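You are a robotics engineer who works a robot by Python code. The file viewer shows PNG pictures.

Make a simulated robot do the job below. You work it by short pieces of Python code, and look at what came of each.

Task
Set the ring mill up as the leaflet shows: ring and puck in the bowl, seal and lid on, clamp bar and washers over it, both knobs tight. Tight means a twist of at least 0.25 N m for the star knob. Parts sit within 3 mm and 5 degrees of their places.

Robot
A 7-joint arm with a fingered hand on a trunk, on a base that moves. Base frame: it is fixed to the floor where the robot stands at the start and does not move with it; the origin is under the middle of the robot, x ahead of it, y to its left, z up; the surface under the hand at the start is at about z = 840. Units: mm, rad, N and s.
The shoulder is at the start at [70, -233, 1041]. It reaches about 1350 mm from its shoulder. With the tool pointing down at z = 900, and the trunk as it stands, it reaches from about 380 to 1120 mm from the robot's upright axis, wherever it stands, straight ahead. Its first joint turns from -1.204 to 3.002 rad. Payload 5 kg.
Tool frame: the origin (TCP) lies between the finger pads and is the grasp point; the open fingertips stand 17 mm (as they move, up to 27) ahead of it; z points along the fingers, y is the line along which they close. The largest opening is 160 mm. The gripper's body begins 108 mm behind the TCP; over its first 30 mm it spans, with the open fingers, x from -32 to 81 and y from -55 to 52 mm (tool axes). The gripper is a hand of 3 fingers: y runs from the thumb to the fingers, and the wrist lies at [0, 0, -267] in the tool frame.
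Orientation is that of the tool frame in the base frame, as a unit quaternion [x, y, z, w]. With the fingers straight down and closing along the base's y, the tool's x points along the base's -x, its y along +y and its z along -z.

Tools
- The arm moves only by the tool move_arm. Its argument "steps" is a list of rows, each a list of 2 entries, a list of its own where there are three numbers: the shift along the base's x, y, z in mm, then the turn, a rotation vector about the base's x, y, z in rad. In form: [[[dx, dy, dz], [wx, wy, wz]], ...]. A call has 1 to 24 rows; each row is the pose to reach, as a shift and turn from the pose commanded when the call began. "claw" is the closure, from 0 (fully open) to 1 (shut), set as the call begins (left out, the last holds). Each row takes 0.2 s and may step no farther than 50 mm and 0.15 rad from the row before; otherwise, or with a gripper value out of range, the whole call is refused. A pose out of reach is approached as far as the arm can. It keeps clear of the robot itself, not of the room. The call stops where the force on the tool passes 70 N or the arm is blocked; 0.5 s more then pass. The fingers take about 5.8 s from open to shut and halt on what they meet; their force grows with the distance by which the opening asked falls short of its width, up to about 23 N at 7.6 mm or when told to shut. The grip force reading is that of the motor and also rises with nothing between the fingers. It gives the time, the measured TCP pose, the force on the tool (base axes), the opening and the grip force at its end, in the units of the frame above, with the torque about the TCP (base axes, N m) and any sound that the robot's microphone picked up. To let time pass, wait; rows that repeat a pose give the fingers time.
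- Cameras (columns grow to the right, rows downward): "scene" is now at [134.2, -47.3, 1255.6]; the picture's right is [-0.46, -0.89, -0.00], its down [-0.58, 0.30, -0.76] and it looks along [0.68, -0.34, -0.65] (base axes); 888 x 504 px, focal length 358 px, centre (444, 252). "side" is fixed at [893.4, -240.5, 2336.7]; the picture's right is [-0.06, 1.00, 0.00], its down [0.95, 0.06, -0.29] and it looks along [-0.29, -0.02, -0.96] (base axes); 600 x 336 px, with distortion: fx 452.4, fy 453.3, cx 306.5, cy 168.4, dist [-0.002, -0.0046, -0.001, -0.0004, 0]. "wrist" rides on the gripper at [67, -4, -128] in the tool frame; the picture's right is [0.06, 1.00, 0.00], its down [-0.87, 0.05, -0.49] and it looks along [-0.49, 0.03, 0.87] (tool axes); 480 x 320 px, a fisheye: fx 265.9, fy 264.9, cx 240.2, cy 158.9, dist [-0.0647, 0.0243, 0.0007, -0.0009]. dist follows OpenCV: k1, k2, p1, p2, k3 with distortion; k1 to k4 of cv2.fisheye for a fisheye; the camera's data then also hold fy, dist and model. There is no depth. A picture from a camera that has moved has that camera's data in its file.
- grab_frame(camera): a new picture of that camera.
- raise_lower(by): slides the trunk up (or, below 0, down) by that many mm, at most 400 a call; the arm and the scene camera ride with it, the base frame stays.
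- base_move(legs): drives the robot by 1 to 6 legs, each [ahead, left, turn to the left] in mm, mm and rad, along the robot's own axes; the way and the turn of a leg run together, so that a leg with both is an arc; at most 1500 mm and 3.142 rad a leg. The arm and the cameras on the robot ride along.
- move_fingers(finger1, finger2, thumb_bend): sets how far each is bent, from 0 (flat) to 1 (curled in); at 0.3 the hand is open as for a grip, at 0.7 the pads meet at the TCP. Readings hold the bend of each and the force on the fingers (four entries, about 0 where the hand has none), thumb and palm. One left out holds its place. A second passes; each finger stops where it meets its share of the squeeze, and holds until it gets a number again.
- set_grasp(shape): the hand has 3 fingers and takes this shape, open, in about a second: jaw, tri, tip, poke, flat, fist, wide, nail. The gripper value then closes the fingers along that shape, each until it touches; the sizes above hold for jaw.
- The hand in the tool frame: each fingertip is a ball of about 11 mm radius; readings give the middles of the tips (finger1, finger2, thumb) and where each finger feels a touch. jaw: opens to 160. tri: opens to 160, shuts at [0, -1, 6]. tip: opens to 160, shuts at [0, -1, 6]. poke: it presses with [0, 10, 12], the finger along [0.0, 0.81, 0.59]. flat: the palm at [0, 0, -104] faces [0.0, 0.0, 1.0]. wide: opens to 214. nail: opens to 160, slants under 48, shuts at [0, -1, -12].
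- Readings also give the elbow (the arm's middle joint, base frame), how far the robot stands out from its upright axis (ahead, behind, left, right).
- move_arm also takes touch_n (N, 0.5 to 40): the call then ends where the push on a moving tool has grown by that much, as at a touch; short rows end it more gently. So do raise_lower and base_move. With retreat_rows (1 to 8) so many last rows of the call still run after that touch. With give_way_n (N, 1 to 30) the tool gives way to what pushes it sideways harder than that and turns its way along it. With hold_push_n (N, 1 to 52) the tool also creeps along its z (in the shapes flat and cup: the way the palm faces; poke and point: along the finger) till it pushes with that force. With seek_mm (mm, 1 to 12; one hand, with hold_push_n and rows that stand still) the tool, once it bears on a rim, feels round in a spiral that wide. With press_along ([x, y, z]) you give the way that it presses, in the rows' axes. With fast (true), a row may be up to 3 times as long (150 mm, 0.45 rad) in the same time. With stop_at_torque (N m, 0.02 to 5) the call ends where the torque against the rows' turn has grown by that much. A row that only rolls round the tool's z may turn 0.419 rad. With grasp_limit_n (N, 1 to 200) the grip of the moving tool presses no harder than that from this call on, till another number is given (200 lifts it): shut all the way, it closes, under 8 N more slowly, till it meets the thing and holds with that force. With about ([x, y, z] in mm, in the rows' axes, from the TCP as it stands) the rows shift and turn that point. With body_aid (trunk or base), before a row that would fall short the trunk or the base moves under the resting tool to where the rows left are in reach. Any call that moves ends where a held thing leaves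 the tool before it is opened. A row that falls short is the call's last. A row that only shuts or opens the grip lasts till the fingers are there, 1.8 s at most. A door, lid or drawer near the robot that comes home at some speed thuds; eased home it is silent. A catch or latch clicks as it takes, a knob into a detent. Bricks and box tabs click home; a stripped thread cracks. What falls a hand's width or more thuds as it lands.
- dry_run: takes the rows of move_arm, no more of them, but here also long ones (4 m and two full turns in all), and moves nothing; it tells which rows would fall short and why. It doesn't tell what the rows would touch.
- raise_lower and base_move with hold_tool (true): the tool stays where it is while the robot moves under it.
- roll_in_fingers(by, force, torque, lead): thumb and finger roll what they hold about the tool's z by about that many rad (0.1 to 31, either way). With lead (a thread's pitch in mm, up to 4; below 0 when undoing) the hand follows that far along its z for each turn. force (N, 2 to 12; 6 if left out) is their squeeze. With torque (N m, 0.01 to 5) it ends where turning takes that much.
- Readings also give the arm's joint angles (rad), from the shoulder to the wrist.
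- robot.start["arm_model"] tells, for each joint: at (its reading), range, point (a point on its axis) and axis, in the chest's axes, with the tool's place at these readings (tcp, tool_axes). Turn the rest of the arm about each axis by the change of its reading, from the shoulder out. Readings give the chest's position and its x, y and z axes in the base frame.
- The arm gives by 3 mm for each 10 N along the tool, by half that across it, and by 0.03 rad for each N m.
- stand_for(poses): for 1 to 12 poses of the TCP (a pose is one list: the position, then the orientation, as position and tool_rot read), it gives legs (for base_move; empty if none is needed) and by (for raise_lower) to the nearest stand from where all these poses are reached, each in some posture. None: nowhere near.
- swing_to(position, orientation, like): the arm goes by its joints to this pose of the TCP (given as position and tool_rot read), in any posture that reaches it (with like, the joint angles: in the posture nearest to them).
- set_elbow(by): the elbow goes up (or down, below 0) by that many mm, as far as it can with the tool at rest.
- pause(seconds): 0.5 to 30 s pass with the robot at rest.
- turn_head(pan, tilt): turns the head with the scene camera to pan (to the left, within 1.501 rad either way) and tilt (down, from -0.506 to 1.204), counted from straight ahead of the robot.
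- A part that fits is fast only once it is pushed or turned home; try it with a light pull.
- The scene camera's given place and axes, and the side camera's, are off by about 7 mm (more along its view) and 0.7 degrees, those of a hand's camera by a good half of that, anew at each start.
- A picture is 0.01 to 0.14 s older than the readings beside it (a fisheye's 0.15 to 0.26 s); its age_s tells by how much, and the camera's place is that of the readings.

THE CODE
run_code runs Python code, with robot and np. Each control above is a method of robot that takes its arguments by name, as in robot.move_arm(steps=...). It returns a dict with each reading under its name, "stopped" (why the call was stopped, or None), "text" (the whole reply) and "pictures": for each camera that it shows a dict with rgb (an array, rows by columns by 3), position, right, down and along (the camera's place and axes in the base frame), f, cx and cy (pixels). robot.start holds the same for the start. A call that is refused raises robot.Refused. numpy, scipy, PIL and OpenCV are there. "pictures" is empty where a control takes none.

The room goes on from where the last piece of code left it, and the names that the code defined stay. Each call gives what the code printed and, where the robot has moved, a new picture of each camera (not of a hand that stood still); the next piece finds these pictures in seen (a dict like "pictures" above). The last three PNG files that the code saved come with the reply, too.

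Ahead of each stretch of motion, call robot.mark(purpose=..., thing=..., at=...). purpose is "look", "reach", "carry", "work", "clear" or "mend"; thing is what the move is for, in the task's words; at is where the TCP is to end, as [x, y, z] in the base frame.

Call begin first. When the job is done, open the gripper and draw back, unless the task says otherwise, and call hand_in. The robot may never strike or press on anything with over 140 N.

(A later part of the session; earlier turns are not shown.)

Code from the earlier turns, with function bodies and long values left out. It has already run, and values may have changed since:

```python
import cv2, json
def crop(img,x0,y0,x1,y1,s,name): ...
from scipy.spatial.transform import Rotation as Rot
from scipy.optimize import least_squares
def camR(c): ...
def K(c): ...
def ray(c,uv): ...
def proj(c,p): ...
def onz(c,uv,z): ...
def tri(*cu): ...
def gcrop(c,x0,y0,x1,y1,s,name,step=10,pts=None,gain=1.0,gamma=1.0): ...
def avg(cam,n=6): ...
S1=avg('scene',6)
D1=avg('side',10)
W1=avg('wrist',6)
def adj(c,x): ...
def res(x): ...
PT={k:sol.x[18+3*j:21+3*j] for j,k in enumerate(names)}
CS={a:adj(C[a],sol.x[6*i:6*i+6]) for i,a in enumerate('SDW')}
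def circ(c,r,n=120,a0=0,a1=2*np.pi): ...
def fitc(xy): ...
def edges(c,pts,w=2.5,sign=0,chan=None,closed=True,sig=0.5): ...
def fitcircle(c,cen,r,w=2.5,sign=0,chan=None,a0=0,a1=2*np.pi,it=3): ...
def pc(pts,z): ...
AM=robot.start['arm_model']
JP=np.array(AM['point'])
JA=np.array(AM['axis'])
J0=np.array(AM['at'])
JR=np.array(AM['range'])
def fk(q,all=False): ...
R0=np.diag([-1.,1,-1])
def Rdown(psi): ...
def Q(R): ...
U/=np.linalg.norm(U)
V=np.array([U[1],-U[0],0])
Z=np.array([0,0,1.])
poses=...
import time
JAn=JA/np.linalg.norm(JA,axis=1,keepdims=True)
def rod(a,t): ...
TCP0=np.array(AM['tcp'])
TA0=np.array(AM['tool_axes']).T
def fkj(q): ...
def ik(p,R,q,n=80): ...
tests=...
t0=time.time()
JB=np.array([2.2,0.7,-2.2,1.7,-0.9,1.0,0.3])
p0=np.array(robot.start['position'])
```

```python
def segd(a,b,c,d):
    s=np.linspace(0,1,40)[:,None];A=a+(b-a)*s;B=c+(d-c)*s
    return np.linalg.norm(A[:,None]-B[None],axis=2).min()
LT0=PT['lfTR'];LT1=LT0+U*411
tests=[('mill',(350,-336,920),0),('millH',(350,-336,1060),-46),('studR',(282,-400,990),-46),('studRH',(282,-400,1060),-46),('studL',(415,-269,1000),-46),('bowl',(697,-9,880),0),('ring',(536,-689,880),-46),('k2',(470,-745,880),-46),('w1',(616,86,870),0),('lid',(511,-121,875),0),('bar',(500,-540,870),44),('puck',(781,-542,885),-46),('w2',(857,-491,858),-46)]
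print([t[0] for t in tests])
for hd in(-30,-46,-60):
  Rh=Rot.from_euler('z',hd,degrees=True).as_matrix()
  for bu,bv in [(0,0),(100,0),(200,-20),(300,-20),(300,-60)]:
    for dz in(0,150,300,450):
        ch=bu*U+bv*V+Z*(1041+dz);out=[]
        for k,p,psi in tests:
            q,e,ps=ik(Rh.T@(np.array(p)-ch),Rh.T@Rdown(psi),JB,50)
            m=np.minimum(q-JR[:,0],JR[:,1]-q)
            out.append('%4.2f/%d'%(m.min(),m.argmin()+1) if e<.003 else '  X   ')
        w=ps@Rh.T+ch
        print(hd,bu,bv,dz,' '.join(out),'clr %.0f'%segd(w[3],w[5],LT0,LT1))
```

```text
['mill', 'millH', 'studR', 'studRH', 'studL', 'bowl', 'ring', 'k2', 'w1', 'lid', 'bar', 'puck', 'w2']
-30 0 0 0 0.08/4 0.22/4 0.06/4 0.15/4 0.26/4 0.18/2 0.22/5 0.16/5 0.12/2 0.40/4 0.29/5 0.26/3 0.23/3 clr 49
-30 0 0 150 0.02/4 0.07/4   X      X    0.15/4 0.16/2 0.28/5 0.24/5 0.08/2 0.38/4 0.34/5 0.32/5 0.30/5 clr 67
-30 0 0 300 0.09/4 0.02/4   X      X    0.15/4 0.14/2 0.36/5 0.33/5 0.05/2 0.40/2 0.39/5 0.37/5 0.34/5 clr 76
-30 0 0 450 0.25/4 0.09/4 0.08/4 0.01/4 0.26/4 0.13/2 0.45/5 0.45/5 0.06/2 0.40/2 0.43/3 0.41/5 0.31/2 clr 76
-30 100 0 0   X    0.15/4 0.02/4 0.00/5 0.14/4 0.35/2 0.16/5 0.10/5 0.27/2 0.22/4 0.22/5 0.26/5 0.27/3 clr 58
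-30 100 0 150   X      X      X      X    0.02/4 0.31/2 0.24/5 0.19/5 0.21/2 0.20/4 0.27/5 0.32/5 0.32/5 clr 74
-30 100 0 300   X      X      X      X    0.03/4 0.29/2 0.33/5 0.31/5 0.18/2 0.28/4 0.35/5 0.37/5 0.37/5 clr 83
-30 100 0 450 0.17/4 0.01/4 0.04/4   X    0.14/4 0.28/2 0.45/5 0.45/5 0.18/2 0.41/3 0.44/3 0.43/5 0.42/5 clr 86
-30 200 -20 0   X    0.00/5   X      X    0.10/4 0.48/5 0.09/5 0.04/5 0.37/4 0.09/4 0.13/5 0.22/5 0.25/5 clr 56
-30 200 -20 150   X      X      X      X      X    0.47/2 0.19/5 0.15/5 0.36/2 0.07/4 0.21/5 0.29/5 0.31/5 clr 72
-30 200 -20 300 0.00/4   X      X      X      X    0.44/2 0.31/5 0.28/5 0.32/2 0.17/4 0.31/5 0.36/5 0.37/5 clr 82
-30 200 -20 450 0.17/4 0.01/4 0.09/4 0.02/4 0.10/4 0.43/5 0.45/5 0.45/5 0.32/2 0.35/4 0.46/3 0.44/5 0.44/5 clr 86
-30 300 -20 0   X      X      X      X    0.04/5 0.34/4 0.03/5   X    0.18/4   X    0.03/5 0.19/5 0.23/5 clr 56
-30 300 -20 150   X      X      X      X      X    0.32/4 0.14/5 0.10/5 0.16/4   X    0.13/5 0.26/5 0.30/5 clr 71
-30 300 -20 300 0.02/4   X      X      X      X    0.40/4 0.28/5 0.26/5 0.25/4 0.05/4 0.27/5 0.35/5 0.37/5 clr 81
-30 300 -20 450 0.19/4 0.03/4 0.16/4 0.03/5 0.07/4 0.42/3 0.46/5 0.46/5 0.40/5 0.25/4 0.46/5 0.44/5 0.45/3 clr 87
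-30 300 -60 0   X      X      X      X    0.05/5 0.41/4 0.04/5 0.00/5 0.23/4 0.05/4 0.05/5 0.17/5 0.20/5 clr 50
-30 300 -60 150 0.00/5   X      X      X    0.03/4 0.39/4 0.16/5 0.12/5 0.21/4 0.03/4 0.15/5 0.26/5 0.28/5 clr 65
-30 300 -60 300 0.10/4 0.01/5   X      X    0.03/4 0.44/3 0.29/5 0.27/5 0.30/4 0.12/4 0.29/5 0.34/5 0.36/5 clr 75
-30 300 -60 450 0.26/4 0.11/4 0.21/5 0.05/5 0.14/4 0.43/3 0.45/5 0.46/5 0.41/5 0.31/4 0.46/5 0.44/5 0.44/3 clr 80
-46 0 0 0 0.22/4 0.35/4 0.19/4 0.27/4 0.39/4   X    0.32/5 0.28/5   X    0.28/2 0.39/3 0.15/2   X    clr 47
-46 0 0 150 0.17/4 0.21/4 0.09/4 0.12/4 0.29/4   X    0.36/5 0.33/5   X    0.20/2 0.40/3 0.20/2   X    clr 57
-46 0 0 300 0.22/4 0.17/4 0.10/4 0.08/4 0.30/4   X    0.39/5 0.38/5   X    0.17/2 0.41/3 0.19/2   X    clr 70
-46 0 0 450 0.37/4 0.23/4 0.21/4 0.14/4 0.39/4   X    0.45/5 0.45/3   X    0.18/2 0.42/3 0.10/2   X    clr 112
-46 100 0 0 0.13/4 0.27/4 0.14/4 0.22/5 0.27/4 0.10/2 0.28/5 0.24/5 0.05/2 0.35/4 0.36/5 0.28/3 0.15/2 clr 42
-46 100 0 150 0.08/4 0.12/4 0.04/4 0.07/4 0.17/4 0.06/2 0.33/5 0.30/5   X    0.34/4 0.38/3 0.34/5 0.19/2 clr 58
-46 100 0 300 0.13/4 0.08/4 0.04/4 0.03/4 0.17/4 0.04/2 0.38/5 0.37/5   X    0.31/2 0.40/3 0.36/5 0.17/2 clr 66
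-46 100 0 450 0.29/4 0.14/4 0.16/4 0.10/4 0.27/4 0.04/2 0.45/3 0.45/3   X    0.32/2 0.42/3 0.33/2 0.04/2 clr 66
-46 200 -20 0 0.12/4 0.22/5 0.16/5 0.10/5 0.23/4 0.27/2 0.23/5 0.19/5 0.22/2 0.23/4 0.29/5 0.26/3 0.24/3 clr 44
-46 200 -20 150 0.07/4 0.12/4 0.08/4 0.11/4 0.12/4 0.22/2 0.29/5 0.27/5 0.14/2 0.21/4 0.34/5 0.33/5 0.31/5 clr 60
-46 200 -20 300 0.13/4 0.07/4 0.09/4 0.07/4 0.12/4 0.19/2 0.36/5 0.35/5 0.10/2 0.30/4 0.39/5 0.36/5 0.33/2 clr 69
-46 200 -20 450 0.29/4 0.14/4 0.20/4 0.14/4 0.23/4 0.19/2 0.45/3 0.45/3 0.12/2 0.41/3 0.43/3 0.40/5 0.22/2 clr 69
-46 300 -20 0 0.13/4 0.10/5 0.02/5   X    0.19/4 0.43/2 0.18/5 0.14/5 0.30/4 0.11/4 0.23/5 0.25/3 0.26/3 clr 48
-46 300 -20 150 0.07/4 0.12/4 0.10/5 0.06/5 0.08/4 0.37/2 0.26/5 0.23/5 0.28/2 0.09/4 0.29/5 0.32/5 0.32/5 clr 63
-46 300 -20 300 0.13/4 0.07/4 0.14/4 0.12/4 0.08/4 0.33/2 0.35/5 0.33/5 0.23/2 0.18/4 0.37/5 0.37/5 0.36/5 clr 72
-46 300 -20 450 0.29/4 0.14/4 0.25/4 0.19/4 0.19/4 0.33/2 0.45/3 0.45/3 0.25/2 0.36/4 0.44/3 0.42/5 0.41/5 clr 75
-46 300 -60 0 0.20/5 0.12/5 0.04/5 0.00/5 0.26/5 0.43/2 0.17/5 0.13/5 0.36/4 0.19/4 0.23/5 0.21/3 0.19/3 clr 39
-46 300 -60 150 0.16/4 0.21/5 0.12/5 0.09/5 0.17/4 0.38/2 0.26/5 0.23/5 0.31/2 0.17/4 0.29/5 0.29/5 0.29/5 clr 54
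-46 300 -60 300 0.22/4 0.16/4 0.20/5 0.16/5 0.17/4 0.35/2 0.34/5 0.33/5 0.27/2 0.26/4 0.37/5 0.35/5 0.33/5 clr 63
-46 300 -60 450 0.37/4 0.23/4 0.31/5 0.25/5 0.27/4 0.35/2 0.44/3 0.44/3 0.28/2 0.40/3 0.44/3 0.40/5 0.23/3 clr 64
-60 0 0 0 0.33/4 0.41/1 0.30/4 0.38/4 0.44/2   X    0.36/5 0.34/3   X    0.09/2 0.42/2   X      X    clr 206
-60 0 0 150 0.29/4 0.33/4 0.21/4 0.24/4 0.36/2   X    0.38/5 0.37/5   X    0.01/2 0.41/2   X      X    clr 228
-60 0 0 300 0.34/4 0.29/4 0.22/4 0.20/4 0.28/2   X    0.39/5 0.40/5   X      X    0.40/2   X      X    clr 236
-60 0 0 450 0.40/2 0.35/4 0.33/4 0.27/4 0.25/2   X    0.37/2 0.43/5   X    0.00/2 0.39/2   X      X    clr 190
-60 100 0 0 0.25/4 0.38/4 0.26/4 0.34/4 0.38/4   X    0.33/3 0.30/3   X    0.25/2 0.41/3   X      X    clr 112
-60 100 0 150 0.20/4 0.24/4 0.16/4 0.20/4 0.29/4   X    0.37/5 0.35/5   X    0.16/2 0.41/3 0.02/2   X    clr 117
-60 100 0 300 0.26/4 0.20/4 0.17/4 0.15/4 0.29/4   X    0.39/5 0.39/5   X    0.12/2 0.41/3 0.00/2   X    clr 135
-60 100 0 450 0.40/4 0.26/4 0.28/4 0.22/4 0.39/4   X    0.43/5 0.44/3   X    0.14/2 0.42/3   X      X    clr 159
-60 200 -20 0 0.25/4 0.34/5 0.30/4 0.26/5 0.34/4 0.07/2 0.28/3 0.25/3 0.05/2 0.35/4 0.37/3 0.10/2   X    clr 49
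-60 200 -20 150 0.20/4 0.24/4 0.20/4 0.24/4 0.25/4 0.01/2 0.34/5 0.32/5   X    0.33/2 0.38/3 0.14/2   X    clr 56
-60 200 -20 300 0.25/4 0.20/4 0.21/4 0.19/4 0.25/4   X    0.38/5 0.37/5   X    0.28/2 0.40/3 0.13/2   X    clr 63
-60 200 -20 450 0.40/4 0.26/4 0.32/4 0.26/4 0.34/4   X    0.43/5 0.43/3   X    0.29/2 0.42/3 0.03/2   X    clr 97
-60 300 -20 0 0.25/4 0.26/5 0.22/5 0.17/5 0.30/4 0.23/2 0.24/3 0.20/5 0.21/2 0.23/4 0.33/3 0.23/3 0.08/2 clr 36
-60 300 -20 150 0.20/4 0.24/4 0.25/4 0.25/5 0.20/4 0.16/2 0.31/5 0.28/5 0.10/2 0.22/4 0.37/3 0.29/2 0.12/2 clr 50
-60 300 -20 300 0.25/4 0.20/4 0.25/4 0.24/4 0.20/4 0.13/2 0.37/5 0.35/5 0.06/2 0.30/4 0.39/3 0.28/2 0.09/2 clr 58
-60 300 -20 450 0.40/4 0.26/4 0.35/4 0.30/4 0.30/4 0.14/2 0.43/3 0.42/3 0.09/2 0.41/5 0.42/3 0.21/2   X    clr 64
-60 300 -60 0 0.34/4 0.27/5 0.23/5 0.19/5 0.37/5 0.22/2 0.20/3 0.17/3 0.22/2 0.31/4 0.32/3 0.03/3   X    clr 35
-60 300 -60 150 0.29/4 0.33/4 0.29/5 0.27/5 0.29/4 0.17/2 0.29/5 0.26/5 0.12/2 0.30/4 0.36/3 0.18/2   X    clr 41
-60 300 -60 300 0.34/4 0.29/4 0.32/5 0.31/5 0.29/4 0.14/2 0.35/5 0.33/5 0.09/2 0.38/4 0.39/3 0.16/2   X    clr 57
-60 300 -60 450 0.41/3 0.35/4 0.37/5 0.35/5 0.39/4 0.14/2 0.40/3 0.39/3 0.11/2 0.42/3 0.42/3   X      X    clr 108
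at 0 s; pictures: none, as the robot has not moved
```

```python
best=[]
for hd in(-38,-42,-46,-50):
  Rh=Rot.from_euler('z',hd,degrees=True).as_matrix()
  for bu in (120,160,200,240):
   for bv in (-10,-40,-70):
    for dz in(0,):
        ch=bu*U+bv*V+Z*(1041+dz);out=[];ms=[]
        for k,p,psi in tests:
            q,e,ps=ik(Rh.T@(np.array(p)-ch),Rh.T@Rdown(psi),JB,40)
            m=np.minimum(q-JR[:,0],JR[:,1]-q);ms.append(m.min() if e<.003 else -1)
            out.append('%4.2f/%d'%(m.min(),m.argmin()+1) if e<.003 else '  X   ')
        w=ps@Rh.T+ch
        best.append((min(ms),hd,bu,bv,dz,' '.join(out),'clr %.0f'%segd(w[3],w[5],LT0,LT1)))
for b in sorted(best,reverse=True)[:14]:print(*b[1:])
hd,bu,bv=-42,175,-35
Rh=Rot.from_euler('z',hd,degrees=True).as_matrix();ch=bu*U+bv*V+Z*1041
qe,e,ps=ik(Rh.T@(np.array([640,-30,1050])-ch),Rh.T@Rdown(0),JB,60);print(qe,e)
def uvz(p): p=np.array(p);return np.stack([p@U,p@V,p@Z],-1)
for s in np.linspace(0,1,11):
    p,R,J,ps=fkj(J0+(qe-J0)*s);print(round(s,1),uvz(Rh@p+ch),uvz(Rh@R[:,2]),'elb',uvz(Rh@ps[3]+ch))
print(onz(CS['D'],[(465,45)],0))
```

```text
-42 120 -40 0 0.16/4 0.26/5 0.19/4 0.16/5 0.29/4 0.20/2 0.23/5 0.19/5 0.16/2 0.35/4 0.31/5 0.23/3 0.14/3 clr 36
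-50 200 -10 0 0.14/4 0.25/5 0.19/4 0.15/5 0.24/4 0.21/2 0.25/5 0.21/5 0.17/2 0.25/4 0.32/3 0.27/3 0.21/2 clr 43
-46 160 -40 0 0.18/4 0.26/5 0.21/5 0.16/5 0.29/4 0.20/2 0.24/5 0.20/5 0.17/2 0.32/4 0.32/3 0.23/3 0.13/3 clr 35
-50 240 -40 0 0.20/4 0.22/5 0.17/5 0.12/5 0.28/4 0.27/2 0.22/5 0.18/5 0.24/2 0.25/4 0.30/5 0.23/3 0.17/3 clr 37
-50 200 -40 0 0.20/4 0.26/5 0.21/5 0.17/5 0.30/4 0.21/2 0.24/5 0.20/5 0.18/2 0.30/4 0.32/3 0.22/3 0.12/3 clr 34
-46 200 -40 0 0.17/4 0.22/5 0.16/5 0.11/5 0.27/4 0.27/2 0.22/5 0.18/5 0.23/2 0.27/4 0.29/5 0.24/3 0.19/3 clr 39
-46 160 -10 0 0.11/4 0.26/5 0.16/4 0.15/5 0.23/4 0.20/2 0.25/5 0.21/5 0.15/2 0.27/4 0.32/5 0.28/3 0.24/3 clr 44
-42 160 -40 0 0.14/4 0.22/5 0.16/5 0.11/5 0.26/4 0.27/2 0.22/5 0.18/5 0.22/2 0.29/4 0.29/5 0.24/3 0.19/3 clr 40
-38 120 -40 0 0.13/4 0.22/5 0.16/4 0.11/5 0.26/4 0.26/2 0.21/5 0.17/5 0.21/2 0.31/4 0.28/5 0.24/3 0.19/3 clr 41
-50 240 -10 0 0.13/4 0.21/5 0.16/5 0.10/5 0.22/4 0.28/2 0.23/5 0.19/5 0.23/2 0.19/4 0.30/5 0.27/3 0.26/3 clr 46
-50 160 -10 0 0.15/4 0.29/4 0.19/4 0.20/5 0.27/4 0.14/2 0.27/5 0.23/5 0.10/2 0.30/4 0.34/3 0.27/3 0.14/2 clr 40
-42 120 -10 0 0.10/4 0.24/4 0.13/4 0.15/5 0.24/4 0.20/2 0.24/5 0.20/5 0.14/2 0.30/4 0.32/5 0.27/3 0.24/3 clr 45
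-46 200 -10 0 0.10/4 0.21/5 0.15/5 0.10/5 0.21/4 0.27/2 0.23/5 0.19/5 0.22/2 0.21/4 0.30/5 0.27/3 0.26/3 clr 47
-46 120 -10 0 0.13/4 0.27/4 0.16/4 0.20/5 0.27/4 0.14/2 0.26/5 0.23/5 0.09/2 0.33/4 0.34/3 0.27/3 0.17/2 clr 41
[ 2.53  0.02 -1.84  1.83 -1.01  0.86  1.2 ] 3.826389734580363e-16
0.0 [-297.02  598.09 1193.2 ] [-0.01  0.   -1.  ] elb [-339.19  153.53 1512.8 ]
0.1 [-408.55  543.92 1165.32] [ 0.24  0.15 -0.96] elb [-461.82   52.73 1424.51]
0.2 [-447.79  529.91 1091.15] [ 0.48  0.24 -0.84] elb [-551.05   10.57 1293.  ]
0.3 [-408.49  564.75 1018.1 ] [ 0.69  0.25 -0.67] elb [-599.65   39.73 1155.43]
0.4 [-299.51  625.81  984.74] [ 0.84  0.16 -0.51] elb [-604.65  132.23 1050.34]
0.5 [-142.28  674.6  1002.62] [ 0.91 -0.01 -0.42] elb [-567.45  261.94 1006.71]
0.6 [  34.37  679.37 1053.31] [ 0.88 -0.2  -0.44] elb [-493.24  392.21 1036.04]
0.7 [ 200.71  633.13 1101.49] [ 0.75 -0.34 -0.56] elb [-389.94  486.39 1129.57]
0.8 [ 332.04  557.58 1116.72] [ 0.55 -0.36 -0.75] elb [-266.89  517.94 1261.39]
0.9 [ 412.88  491.09 1092.11] [ 0.29 -0.24 -0.93] elb [-133.6   477.38 1396.07]
1.0 [ 438.65  466.99 1050.  ] [ 0. -0. -1.] elb [   1.19  374.2  1498.5 ]
[-623.41  586.51    0.  ]
at 0 s; pictures: none, as the robot has not moved
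```

```python
th=np.radians(-46)+0.003;d=(170*U-35*V)[:2]-[2.2,-1.7]
Vm=np.array([[np.sin(th),-(1-np.cos(th))],[1-np.cos(th),np.sin(th)]])/th
al=np.linalg.solve(Vm,d);print(al)
robot.mark(purpose='reach',thing='bowl',at=[140,-655,1184])
r=robot.base_move(legs=[[float(al[0]),float(al[1]),float(th)]]);print(r['text'])
r=robot.turn_head(pan=-0.05,tilt=0.68);print(r['text'])
```

```text
[ 32.31 175.53]
t: 2.5
position: [151.0, -653.8, 1183.6]
tool_rot: [0.385, 0.923, 0.002, 0.0]
contact_force: [-0.6, 0.4, 0.2]
moment: [-0.02, 0.0, -0.01]
width: 160.2
grasp_force: 0.1
shape: jaw
bend: [0.3, 0.3, 0.3]
finger forces: [0.0, 0.1, 0.0, 0.0, 0.1, 0.0]
fingertips: [[15.1, 89.5, 5.9], [-15.4, 89.9, 6.2], [0.1, -92.2, 5.1]]
joint angles: [-0.108, 2.564, 0.229, 1.686, -1.433, 0.976, 0.37]
elbow: [-170.5, -341.6, 1507.7]
trunk travel left (down, up): [-431.0, 509.0]
robot x, y, heading: [94.1, 142.9, -0.789]
stands out: [661.0, 280.0, 280.0, 633.0]
chest position: [94.5, 140.1, 1039.3]
chest axes: [[0.7039, -0.7103, -0.0028], [0.7103, 0.7039, 0.0047], [-0.0013, -0.0053, 1.0]]
head pan, tilt: [-0.475, 0.705]
t: 3.8
position: [150.1, -653.3, 1183.7]
tool_rot: [0.384, 0.923, 0.001, -0.001]
contact_force: [0.3, 0.4, -0.5]
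moment: [-0.01, -0.01, -0.04]
width: 160.2
grasp_force: 0.1
shape: jaw
bend: [0.3, 0.3, 0.3]
finger forces: [0.0, 0.0, 0.0, 0.0, 0.1, 0.1]
fingertips: [[15.1, 89.5, 5.9], [-15.4, 89.9, 6.2], [0.1, -92.2, 5.1]]
joint angles: [-0.106, 2.564, 0.229, 1.686, -1.433, 0.976, 0.37]
elbow: [-170.7, -340.1, 1507.9]
trunk travel left (down, up): [-431.0, 509.0]
robot x, y, heading: [94.0, 142.7, -0.788]
stands out: [660.0, 280.0, 280.0, 632.0]
chest position: [94.3, 140.0, 1039.3]
chest axes: [[0.7047, -0.7095, -0.0026], [0.7095, 0.7047, 0.0046], [-0.0014, -0.0051, 1.0]]
head pan, tilt: [-0.051, 0.679]
at 4 s; pictures: scene, wrist, side
```

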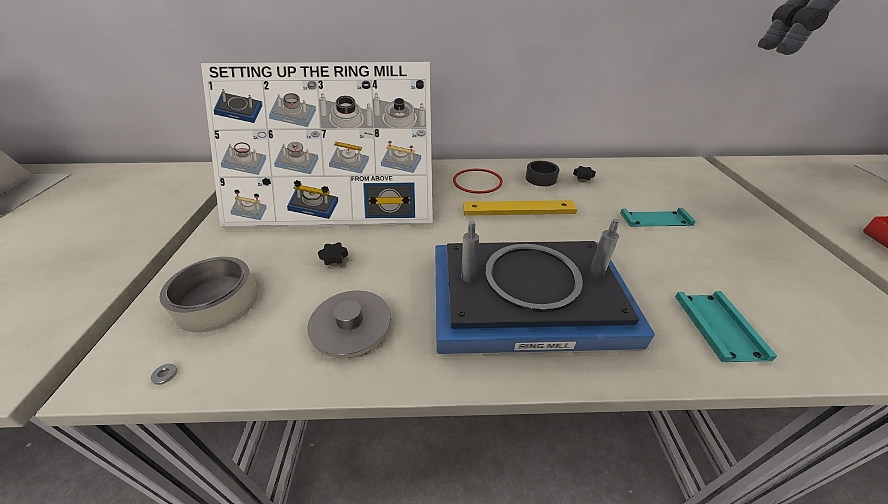

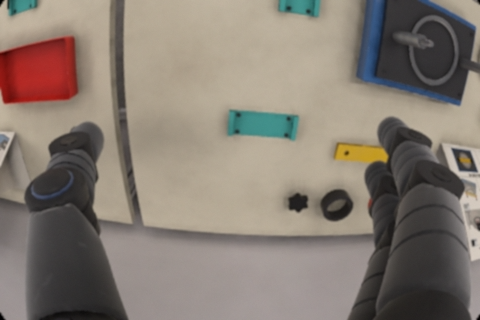

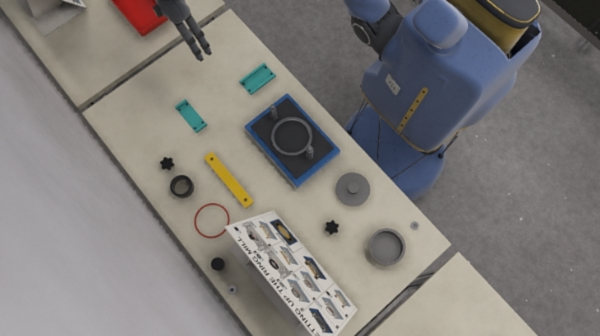

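```python
def snap(cam,n=4):
    rs=[robot.grab_frame(camera=cam) for i in range(n)]
    fs=[r['pictures'][cam] for r in rs]
    c=dict(fs[-1]); c['rgb']=np.mean([f['rgb'].astype(float) for f in fs],0).round().astype(np.uint8); c['cam']=cam
    return c
S2,W2,D2=snap('scene'),snap('wrist'),snap('side',8)
for c,n in((S1,'scene'),(W1,'wrist'),(D1,'side')):c['cam']=n
g=robot.grab_frame(camera='scene');print(g['text'],list(g))
last=r
def chest(r): return np.array(r['chest position']),np.array(r['chest axes']).T
ch,Rh=chest(r);qs=np.array(r['joint angles'])
pe=np.array([680,-15,1030.])
qe,e,ps=ik(Rh.T@(pe-ch),Rh.T@Rdown(0),JB,60);print(qe,e)
def jpath(qa,qb,n=12):
    out=[]
    for s in np.linspace(0,1,n):
        p,R,J,ps=fkj(qa+(qb-qa)*s);out.append((Rh@p+ch,Rh@R,ps@Rh.T+ch))
    return out
def cost(x):
    qm=x;o=jpath(qs,qm)+jpath(qm,qe);p=np.array([a[0] for a in o]);zz=np.array([a[1][2,2] for a in o])
    return np.r_[np.diff(p,axis=0).ravel()/30,np.maximum(0,1130-p[:19,2])/5,np.maximum(0,p@V-600)/10,(1+zz)*3,np.maximum(0,JR[:,0]+.1-qm)*50,np.maximum(0,qm-JR[:,1]+.1)*50,(qm-(qs+qe)/2)*1.0]
qm=least_squares(cost,(qs*.6+qe*.4)).x;print(qm)
for p,R,ps in jpath(qs,qm,7)+jpath(qm,qe,9):print(uvz(p),uvz(R[:,2]),'elb',uvz(ps[3]),'wr',uvz(ps[5]))
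gcrop(S2,140,230,410,395,5,'a.png');gcrop(S2,420,150,700,360,5,'b.png');gcrop(W2,220,0,480,240,5,'c.png')
```

```text
taken ['stopped', 'text', 'taken', 'pictures']
[ 2.5  -0.12 -1.84  1.7  -1.    0.86  1.16] 3.222019477394343e-16
[ 1.67  1.28 -0.47  2.42 -1.37  1.    0.77]
[-341.75  571.01 1188.44] [-0.  0. -1.] elb [-360.68  125.51 1508.5 ] wr [-341.08  570.5  1455.16]
[-385.17  485.77 1185.37] [ 0.2   0.13 -0.97] elb [-459.63    1.79 1437.16] wr [-437.53  450.74 1444.54]
[-377.19  435.81 1156.62] [ 0.4   0.23 -0.89] elb [-538.38  -65.7  1322.74] wr [-482.67  375.63 1394.08]
[-324.68  416.2  1132.98] [ 0.57  0.26 -0.78] elb [-592.88  -64.02 1199.54] wr [-475.83  348.1  1341.92]
[-240.92  405.92 1130.03] [ 0.68  0.22 -0.7 ] elb [-620.53    0.91 1103.61] wr [-423.06  348.09 1316.08]
[-143.39  383.36 1142.95] [ 0.72  0.14 -0.68] elb [-620.25  106.02 1063.14] wr [-336.29  345.34 1323.17]
[ -50.77  340.42 1153.5 ] [ 0.68  0.09 -0.73] elb [-592.48  217.32 1090.93] wr [-231.33  315.94 1348.27]
[ -50.77  340.42 1153.5 ] [ 0.68  0.09 -0.73] elb [-592.48  217.32 1090.93] wr [-231.33  315.94 1348.27]
[  12.97  364.02 1180.36] [ 0.69 -0.04 -0.72] elb [-549.67  303.78 1124.66] wr [-171.29  375.84 1372.84]
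[  86.67  381.16 1198.84] [ 0.66 -0.16 -0.74] elb [-490.87  374.92 1173.13] wr [ -88.66  423.83 1395.26]
[ 167.55  391.71 1204.52] [ 0.59 -0.24 -0.77] elb [-418.43  426.65 1231.62] wr [  10.73  456.39 1410.33]
[ 250.49  397.8  1193.95] [ 0.49 -0.28 -0.82] elb [-335.13  456.54 1294.52] wr [ 118.82  473.58 1413.18]
[ 328.85  404.07 1166.21] [ 0.38 -0.28 -0.88] elb [-244.02  463.98 1355.96] wr [ 226.69  478.96 1400.92]
[ 395.87  416.79 1124.14] [ 0.26 -0.23 -0.94] elb [-148.27  450.15 1410.27] wr [ 326.07  478.47 1374.07]
[ 446.3   442.17 1075.05] [ 0.13 -0.14 -0.98] elb [ -51.02  417.79 1452.48] wr [ 410.81  478.55 1336.88]
[ 477.81  484.06 1030.02] [ 0. -0. -1.] elb [  44.76  370.91 1478.7 ] wr [ 477.85  484.04 1296.74]
at 4 s; pictures: a.png, b.png, c.png
```

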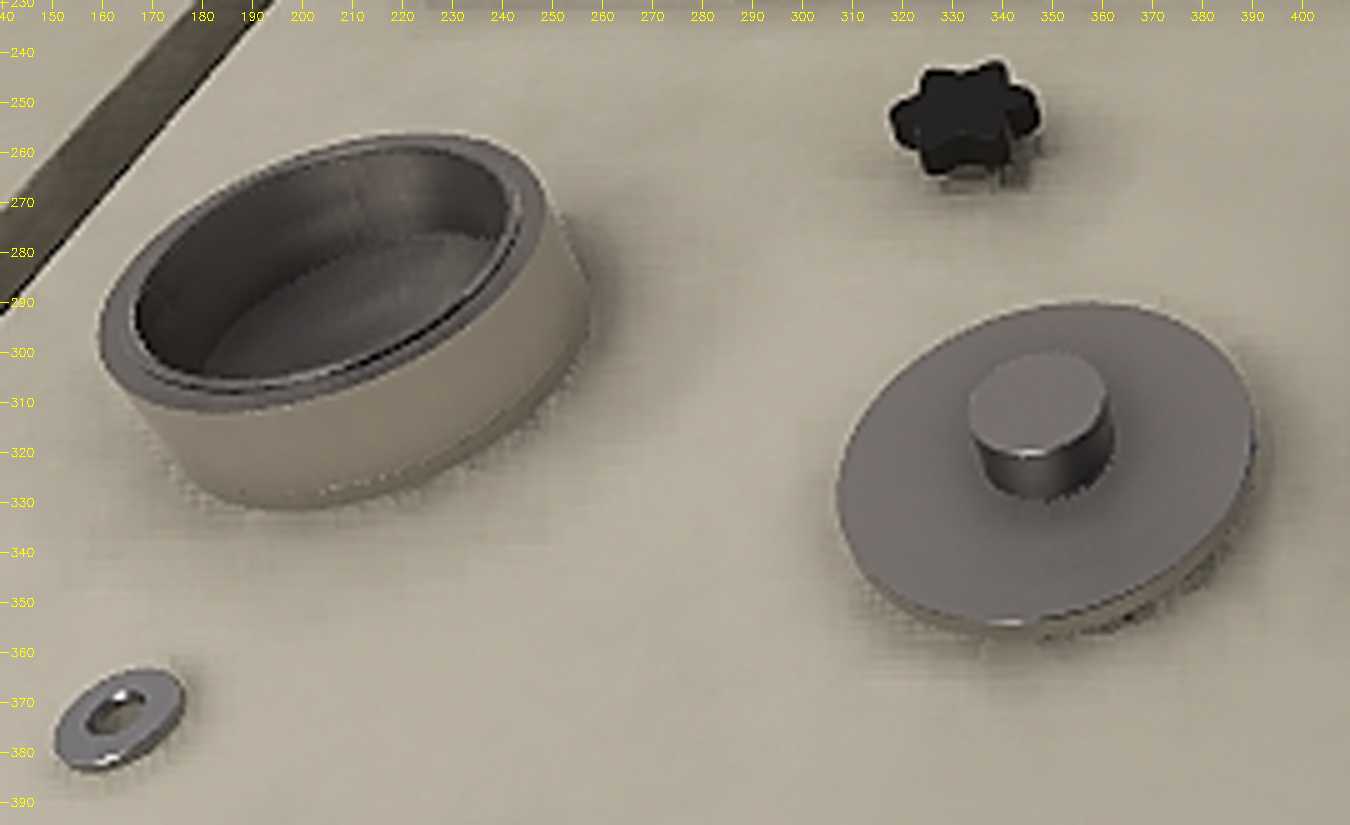

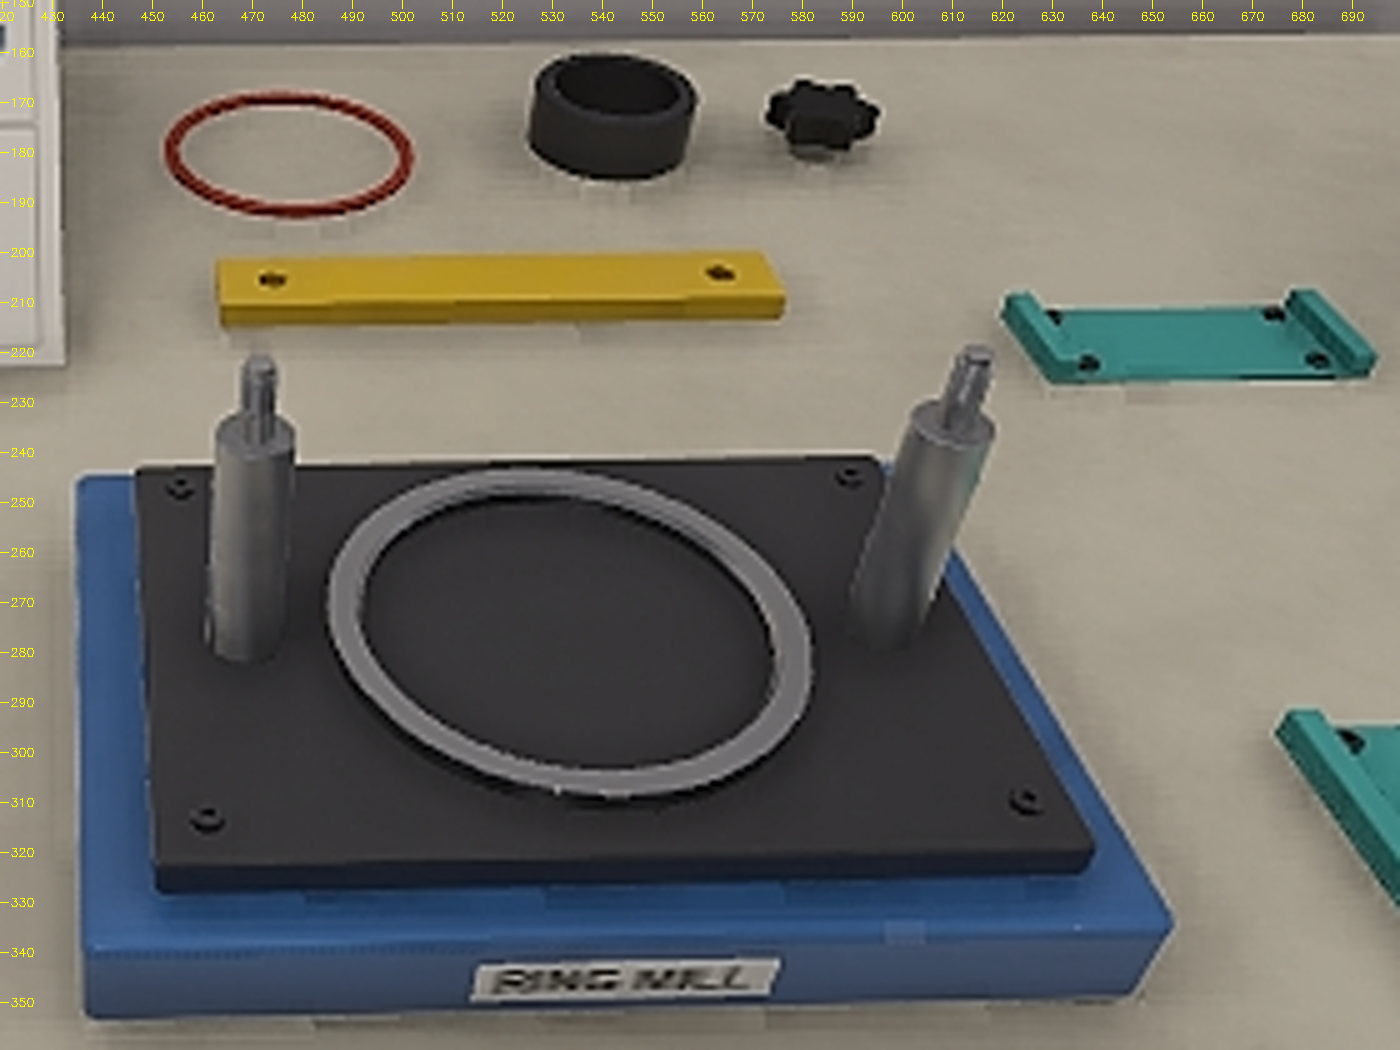

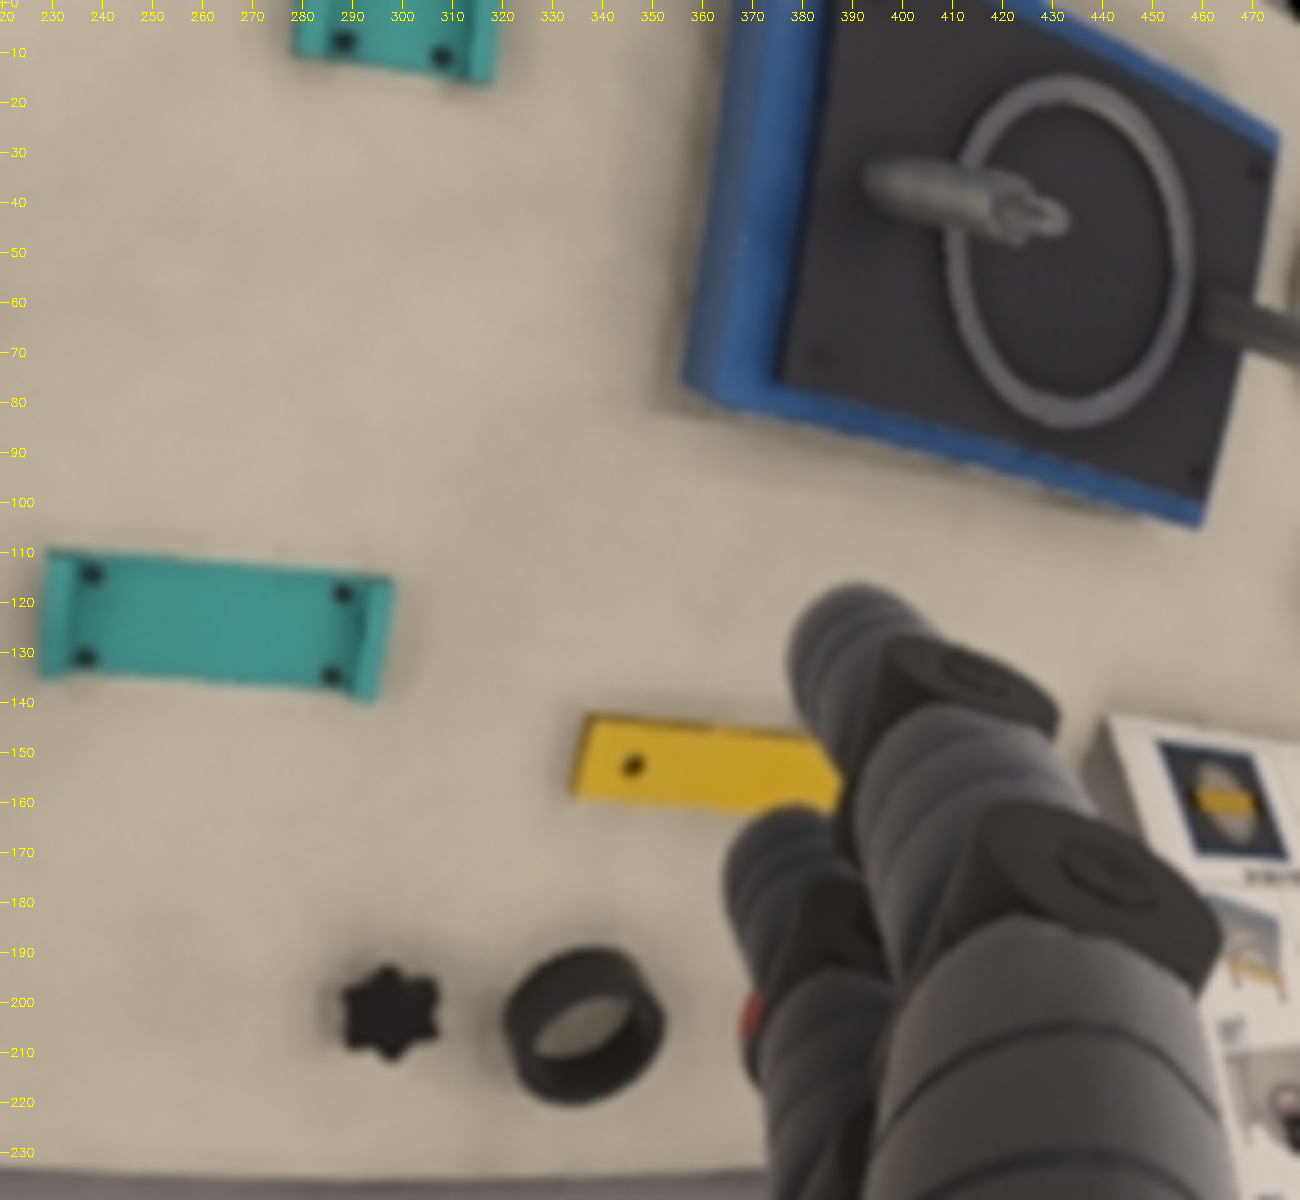

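```python
def fl(a): return [float(x) for x in a]
def show(r,keys=('stopped','position','tool_rot','contact_force','moment','width','grasp_force','joint angles')):
    print({k:r.get(k) for k in keys},[ (k,v) for k,v in r.items() if 'sound' in k or 'heard' in k or 'touch' in k])
qm2=qm.copy();qm2[3]=2.25;qm2[0]=1.72
for p,R,ps in jpath(qs,qm2,6)+jpath(qm2,qe,6):print(uvz(p))
pm,Rm,_=jpath(qm2,qm2,2)[0]
robot.mark(purpose='reach',thing='bowl',at=fl(pe))
r=robot.swing_to(position=fl(pm),orientation=Q(Rm),like=fl(qm2));show(r)
if not r['stopped'] and abs(r['joint angles'][1]-qm2[1])<.25:
    r=robot.swing_to(position=fl(pe),orientation=Q(Rdown(0)),like=fl(qe));print(r['text'])
last=r
```

```text
[-341.75  571.01 1188.44]
[-396.93  478.3  1196.91]
[-383.    435.87 1174.87]
[-309.83  429.06 1172.08]
[-198.04  416.46 1203.23]
[ -74.4   367.26 1243.91]
[ -74.4   367.26 1243.91]
[  45.81  407.26 1264.47]
[ 186.9   422.97 1256.4 ]
[ 322.98  424.79 1206.91]
[ 425.83  437.01 1121.41]
[ 477.81  484.06 1030.02]
{'stopped': None, 'position': [201.7, -315.8, 1243.8], 'tool_rot': [-0.038, 0.9, 0.229, 0.369], 'contact_force': [0.0, -0.1, 0.0], 'moment': [-0.03, -0.03, 0.01], 'width': 160.2, 'grasp_force': 0.1, 'joint angles': [0.614, 2.098, 0.07, 2.281, -0.25, 1.105, 0.983]} []
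at 9 s; pictures: scene, wrist, side
```

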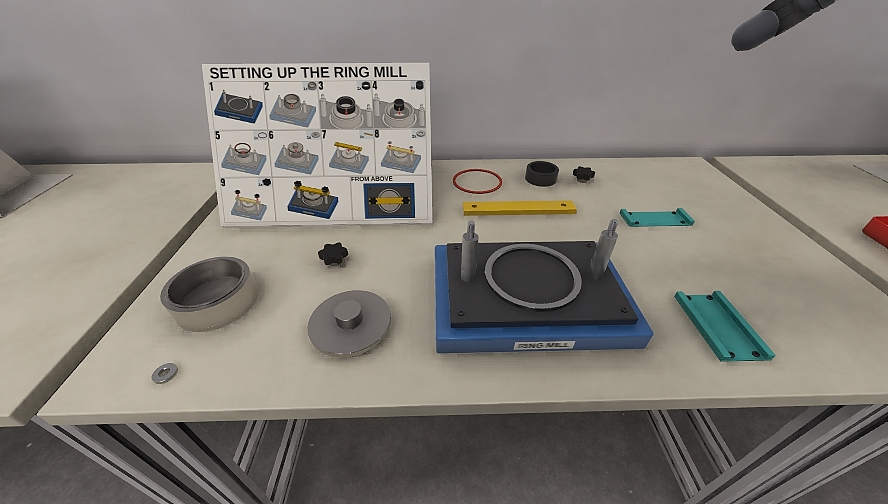

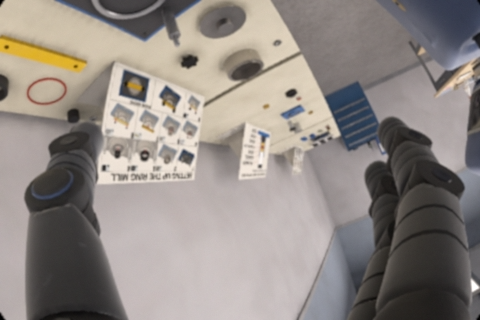

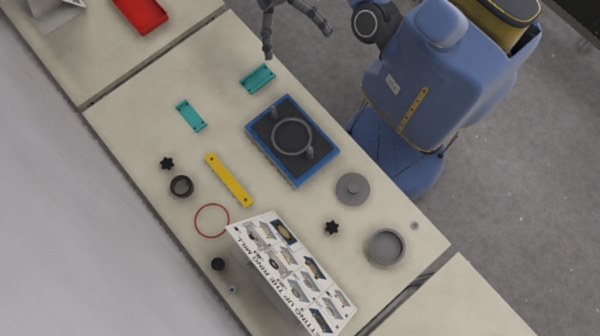

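```python
W3=snap('wrist');S3=snap('scene')
qs=np.array(r['joint angles']);ch,Rh=chest(r)
o=jpath(qs,qe,10)
for p,R,ps in o:print(uvz(p),uvz(R[:,2]),'elb',uvz(ps[3]),'wr',uvz(ps[5]))
```

```text
[ -69.43  363.16 1246.19] [ 0.77  0.13 -0.63] elb [-547.98  -95.64 1294.83] wr [-274.26  327.18 1413.17]
[-116.96  398.84 1260.76] [ 0.9   0.15 -0.41] elb [-604.4   -46.47 1170.03] wr [-357.25  359.59 1369.63]
[-118.77  445.77 1259.85] [ 0.97  0.07 -0.23] elb [-623.79   51.77 1074.17] wr [-377.45  427.51 1322.17]
[ -65.49  493.61 1258.87] [ 0.99 -0.07 -0.14] elb [-605.28  179.79 1026.72] wr [-328.76  512.86 1296.97]
[  36.83  523.45 1261.74] [ 0.96 -0.24 -0.16] elb [-550.82  311.79 1036.14] wr [-218.96  586.53 1303.33]
[ 168.24  521.95 1257.77] [ 0.88 -0.38 -0.27] elb [-464.99  421.35 1098.21] wr [ -67.32  623.46 1330.85]
[ 300.8   493.07 1230.3 ] [ 0.75 -0.46 -0.48] elb [-354.38  487.31 1197.34] wr [ 100.47  615.04 1357.27]
[ 406.87  459.13 1171.64] [ 0.56 -0.43 -0.71] elb [-226.91  498.22 1310.44] wr [ 258.72  572.56 1362.22]
[ 467.47  449.28 1094.64] [ 0.3  -0.27 -0.92] elb [ -91.11  454.4  1412.18] wr [ 387.72  520.02 1339.13]
[ 477.92  481.25 1032.28] [ 0.  0. -1.] elb [  44.56  367.31 1480.44] wr [ 477.78  480.76 1298.99]
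at 9 s; pictures: none, as the robot has not moved
```

```python
robot.mark(purpose='reach',thing='bowl',at=fl(pe))
r=robot.swing_to(position=fl(pe),orientation=Q(Rdown(0)),like=fl(qe));print(r['text']);last=r
```

```text
Traceback (most recent call last):
  File "code15", line 3, in <module>
    r=robot.swing_to(position=fl(pe),orientation=Q(Rdown(0)),like=fl(qe));print(r['text']);last=r
Refused: it found no way there; nothing moved
at 9 s; pictures: scene, wrist, side
```

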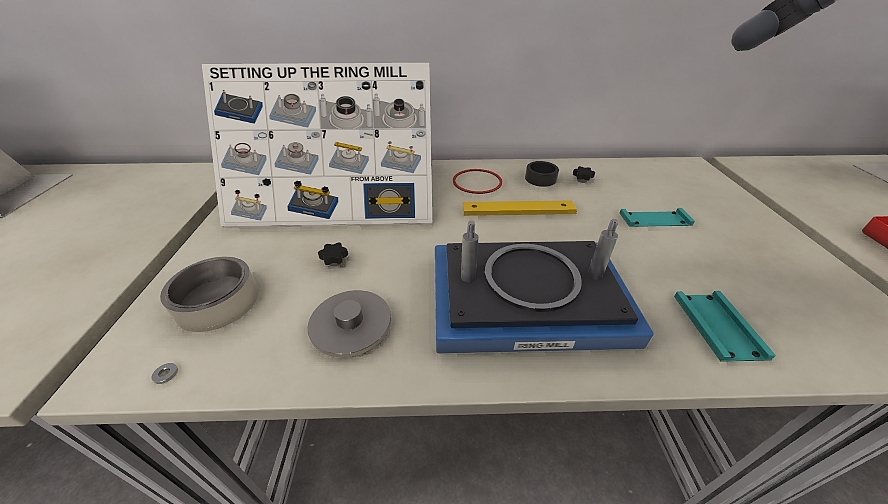

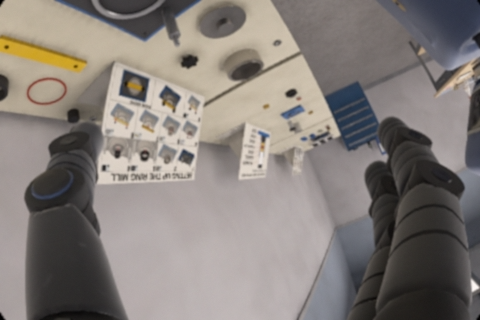

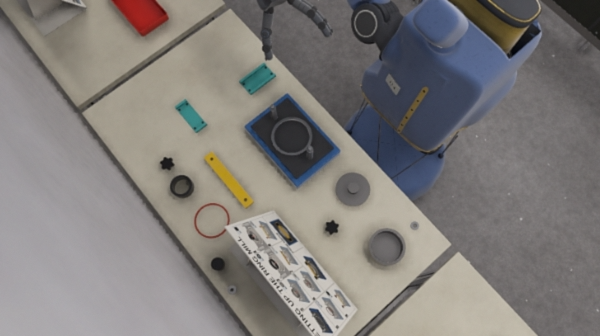

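```python
def pose(r): return np.array(r['position'],float),Rot.from_quat(r['tool_rot']).as_matrix()
def rv(R): return Rot.from_matrix(R).as_rotvec()
def dry(wps,frm=None):
    p,R=frm if frm is not None else pose(last)
    t=robot.dry_run(steps=[[fl(np.array(a)-p),fl(rv(b@R.T))] for a,b in wps])['text'];print(t.split('\n')[0]);return t
dry([(pe,Rdown(0))])
dry([(p,R) for p,R,ps in jpath(qm2,qe,8)[1:]])
dry([(p,R) for p,R,ps in o[4:]])
print(robot.stand_for(poses=[fl(pe)+Q(Rdown(0))])['text'])
print(robot.stand_for(poses=[fl(p)+Q(Rdown(psi)) for k,p,psi in tests[:12]])['text'])
```

```text
would fall short: row 1 (row 1: joint 2 at its end (1 is at the shoulder); short by 260.0 mm and 0.384 rad; another posture of the arm reaches the last pose; with body_aid the robot looks for a place from which the rows are in reach)
would fall short: row 4, 5, 6, 7 (row 4: joint 2 at its end (1 is at the shoulder); short by 21.0 mm and 0.035 rad; another posture of the arm reaches the last pose; with body_aid the robot looks for a place from which the rows are in reach)
would fall short: row 4, 5, 6 (row 4: joint 2 at its end (1 is at the shoulder); short by 81.0 mm and 0.209 rad; another posture of the arm reaches the last pose; with body_aid the robot looks for a place from which the rows are in reach)
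legs: []
by: 0.0
legs: [[75.0, 0.0, 0.0]]
by: 0.0
at 9 s; pictures: scene, wrist, side
```

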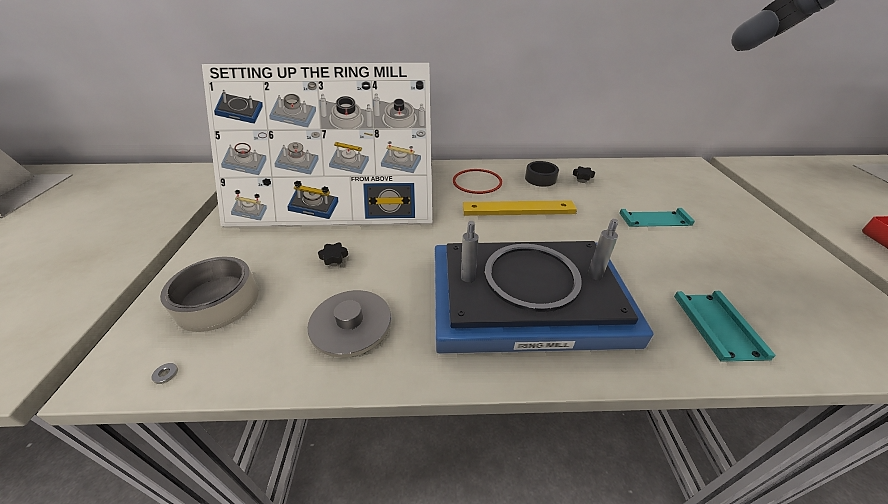

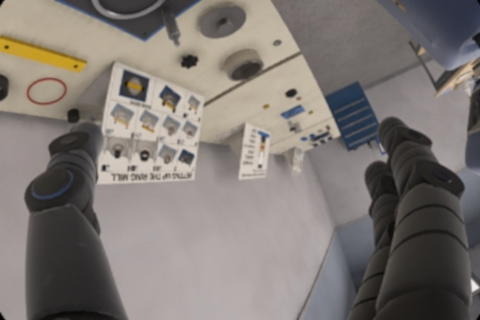

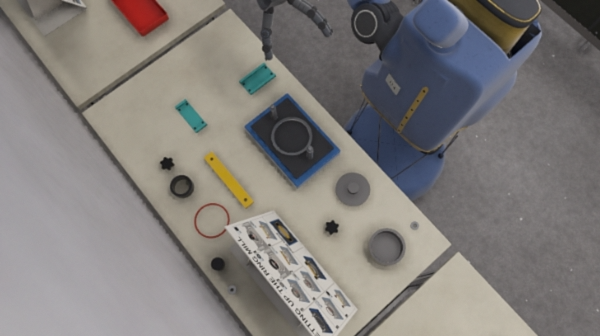

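```python
for k,p,psi in tests: print(k,robot.stand_for(poses=[fl(p)+Q(Rdown(psi))])['text'].replace('\n',' '))
cands=[(np.array([660,-25,1090.]),Rdown(0)),(np.array([640,-20,1140.]),Rdown(0)),(o[8][0],o[8][1]),(o[7][0],o[7][1])]
for p,R in cands:
    q,e,ps=ik(Rh.T@(p-ch),Rh.T@R,qe,20)
    try:
        robot.mark(purpose='reach',thing='bowl',at=fl(p))
        r=robot.swing_to(position=fl(p),orientation=Q(R),like=fl(q));print(r['text']);last=r;break
    except robot.Refused as ex: print('refused',p,ex)
```

```text
mill legs: [] by: 0.0
millH legs: [] by: 0.0
studR legs: [] by: 0.0
studRH legs: [] by: 0.0
studL legs: [] by: 0.0
bowl legs: [] by: 0.0
ring legs: [] by: 0.0
k2 legs: [] by: 0.0
w1 legs: [] by: 0.0
lid legs: [] by: 0.0
bar legs: [] by: 0.0
puck legs: [[75.0, 0.0, 0.0]] by: 0.0
w2 legs: [[150.0, 0.0, 0.0]] by: 0.0
refused [ 660.  -25. 1090.] it found no way there; nothing moved
refused [ 640.  -20. 1140.] it found no way there; nothing moved
refused [ 648.36    2.78 1094.64] it found no way there; nothing moved
refused [ 611.7   -46.47 1171.64] it found no way there; nothing moved
at 9 s; pictures: scene, wrist, side
```

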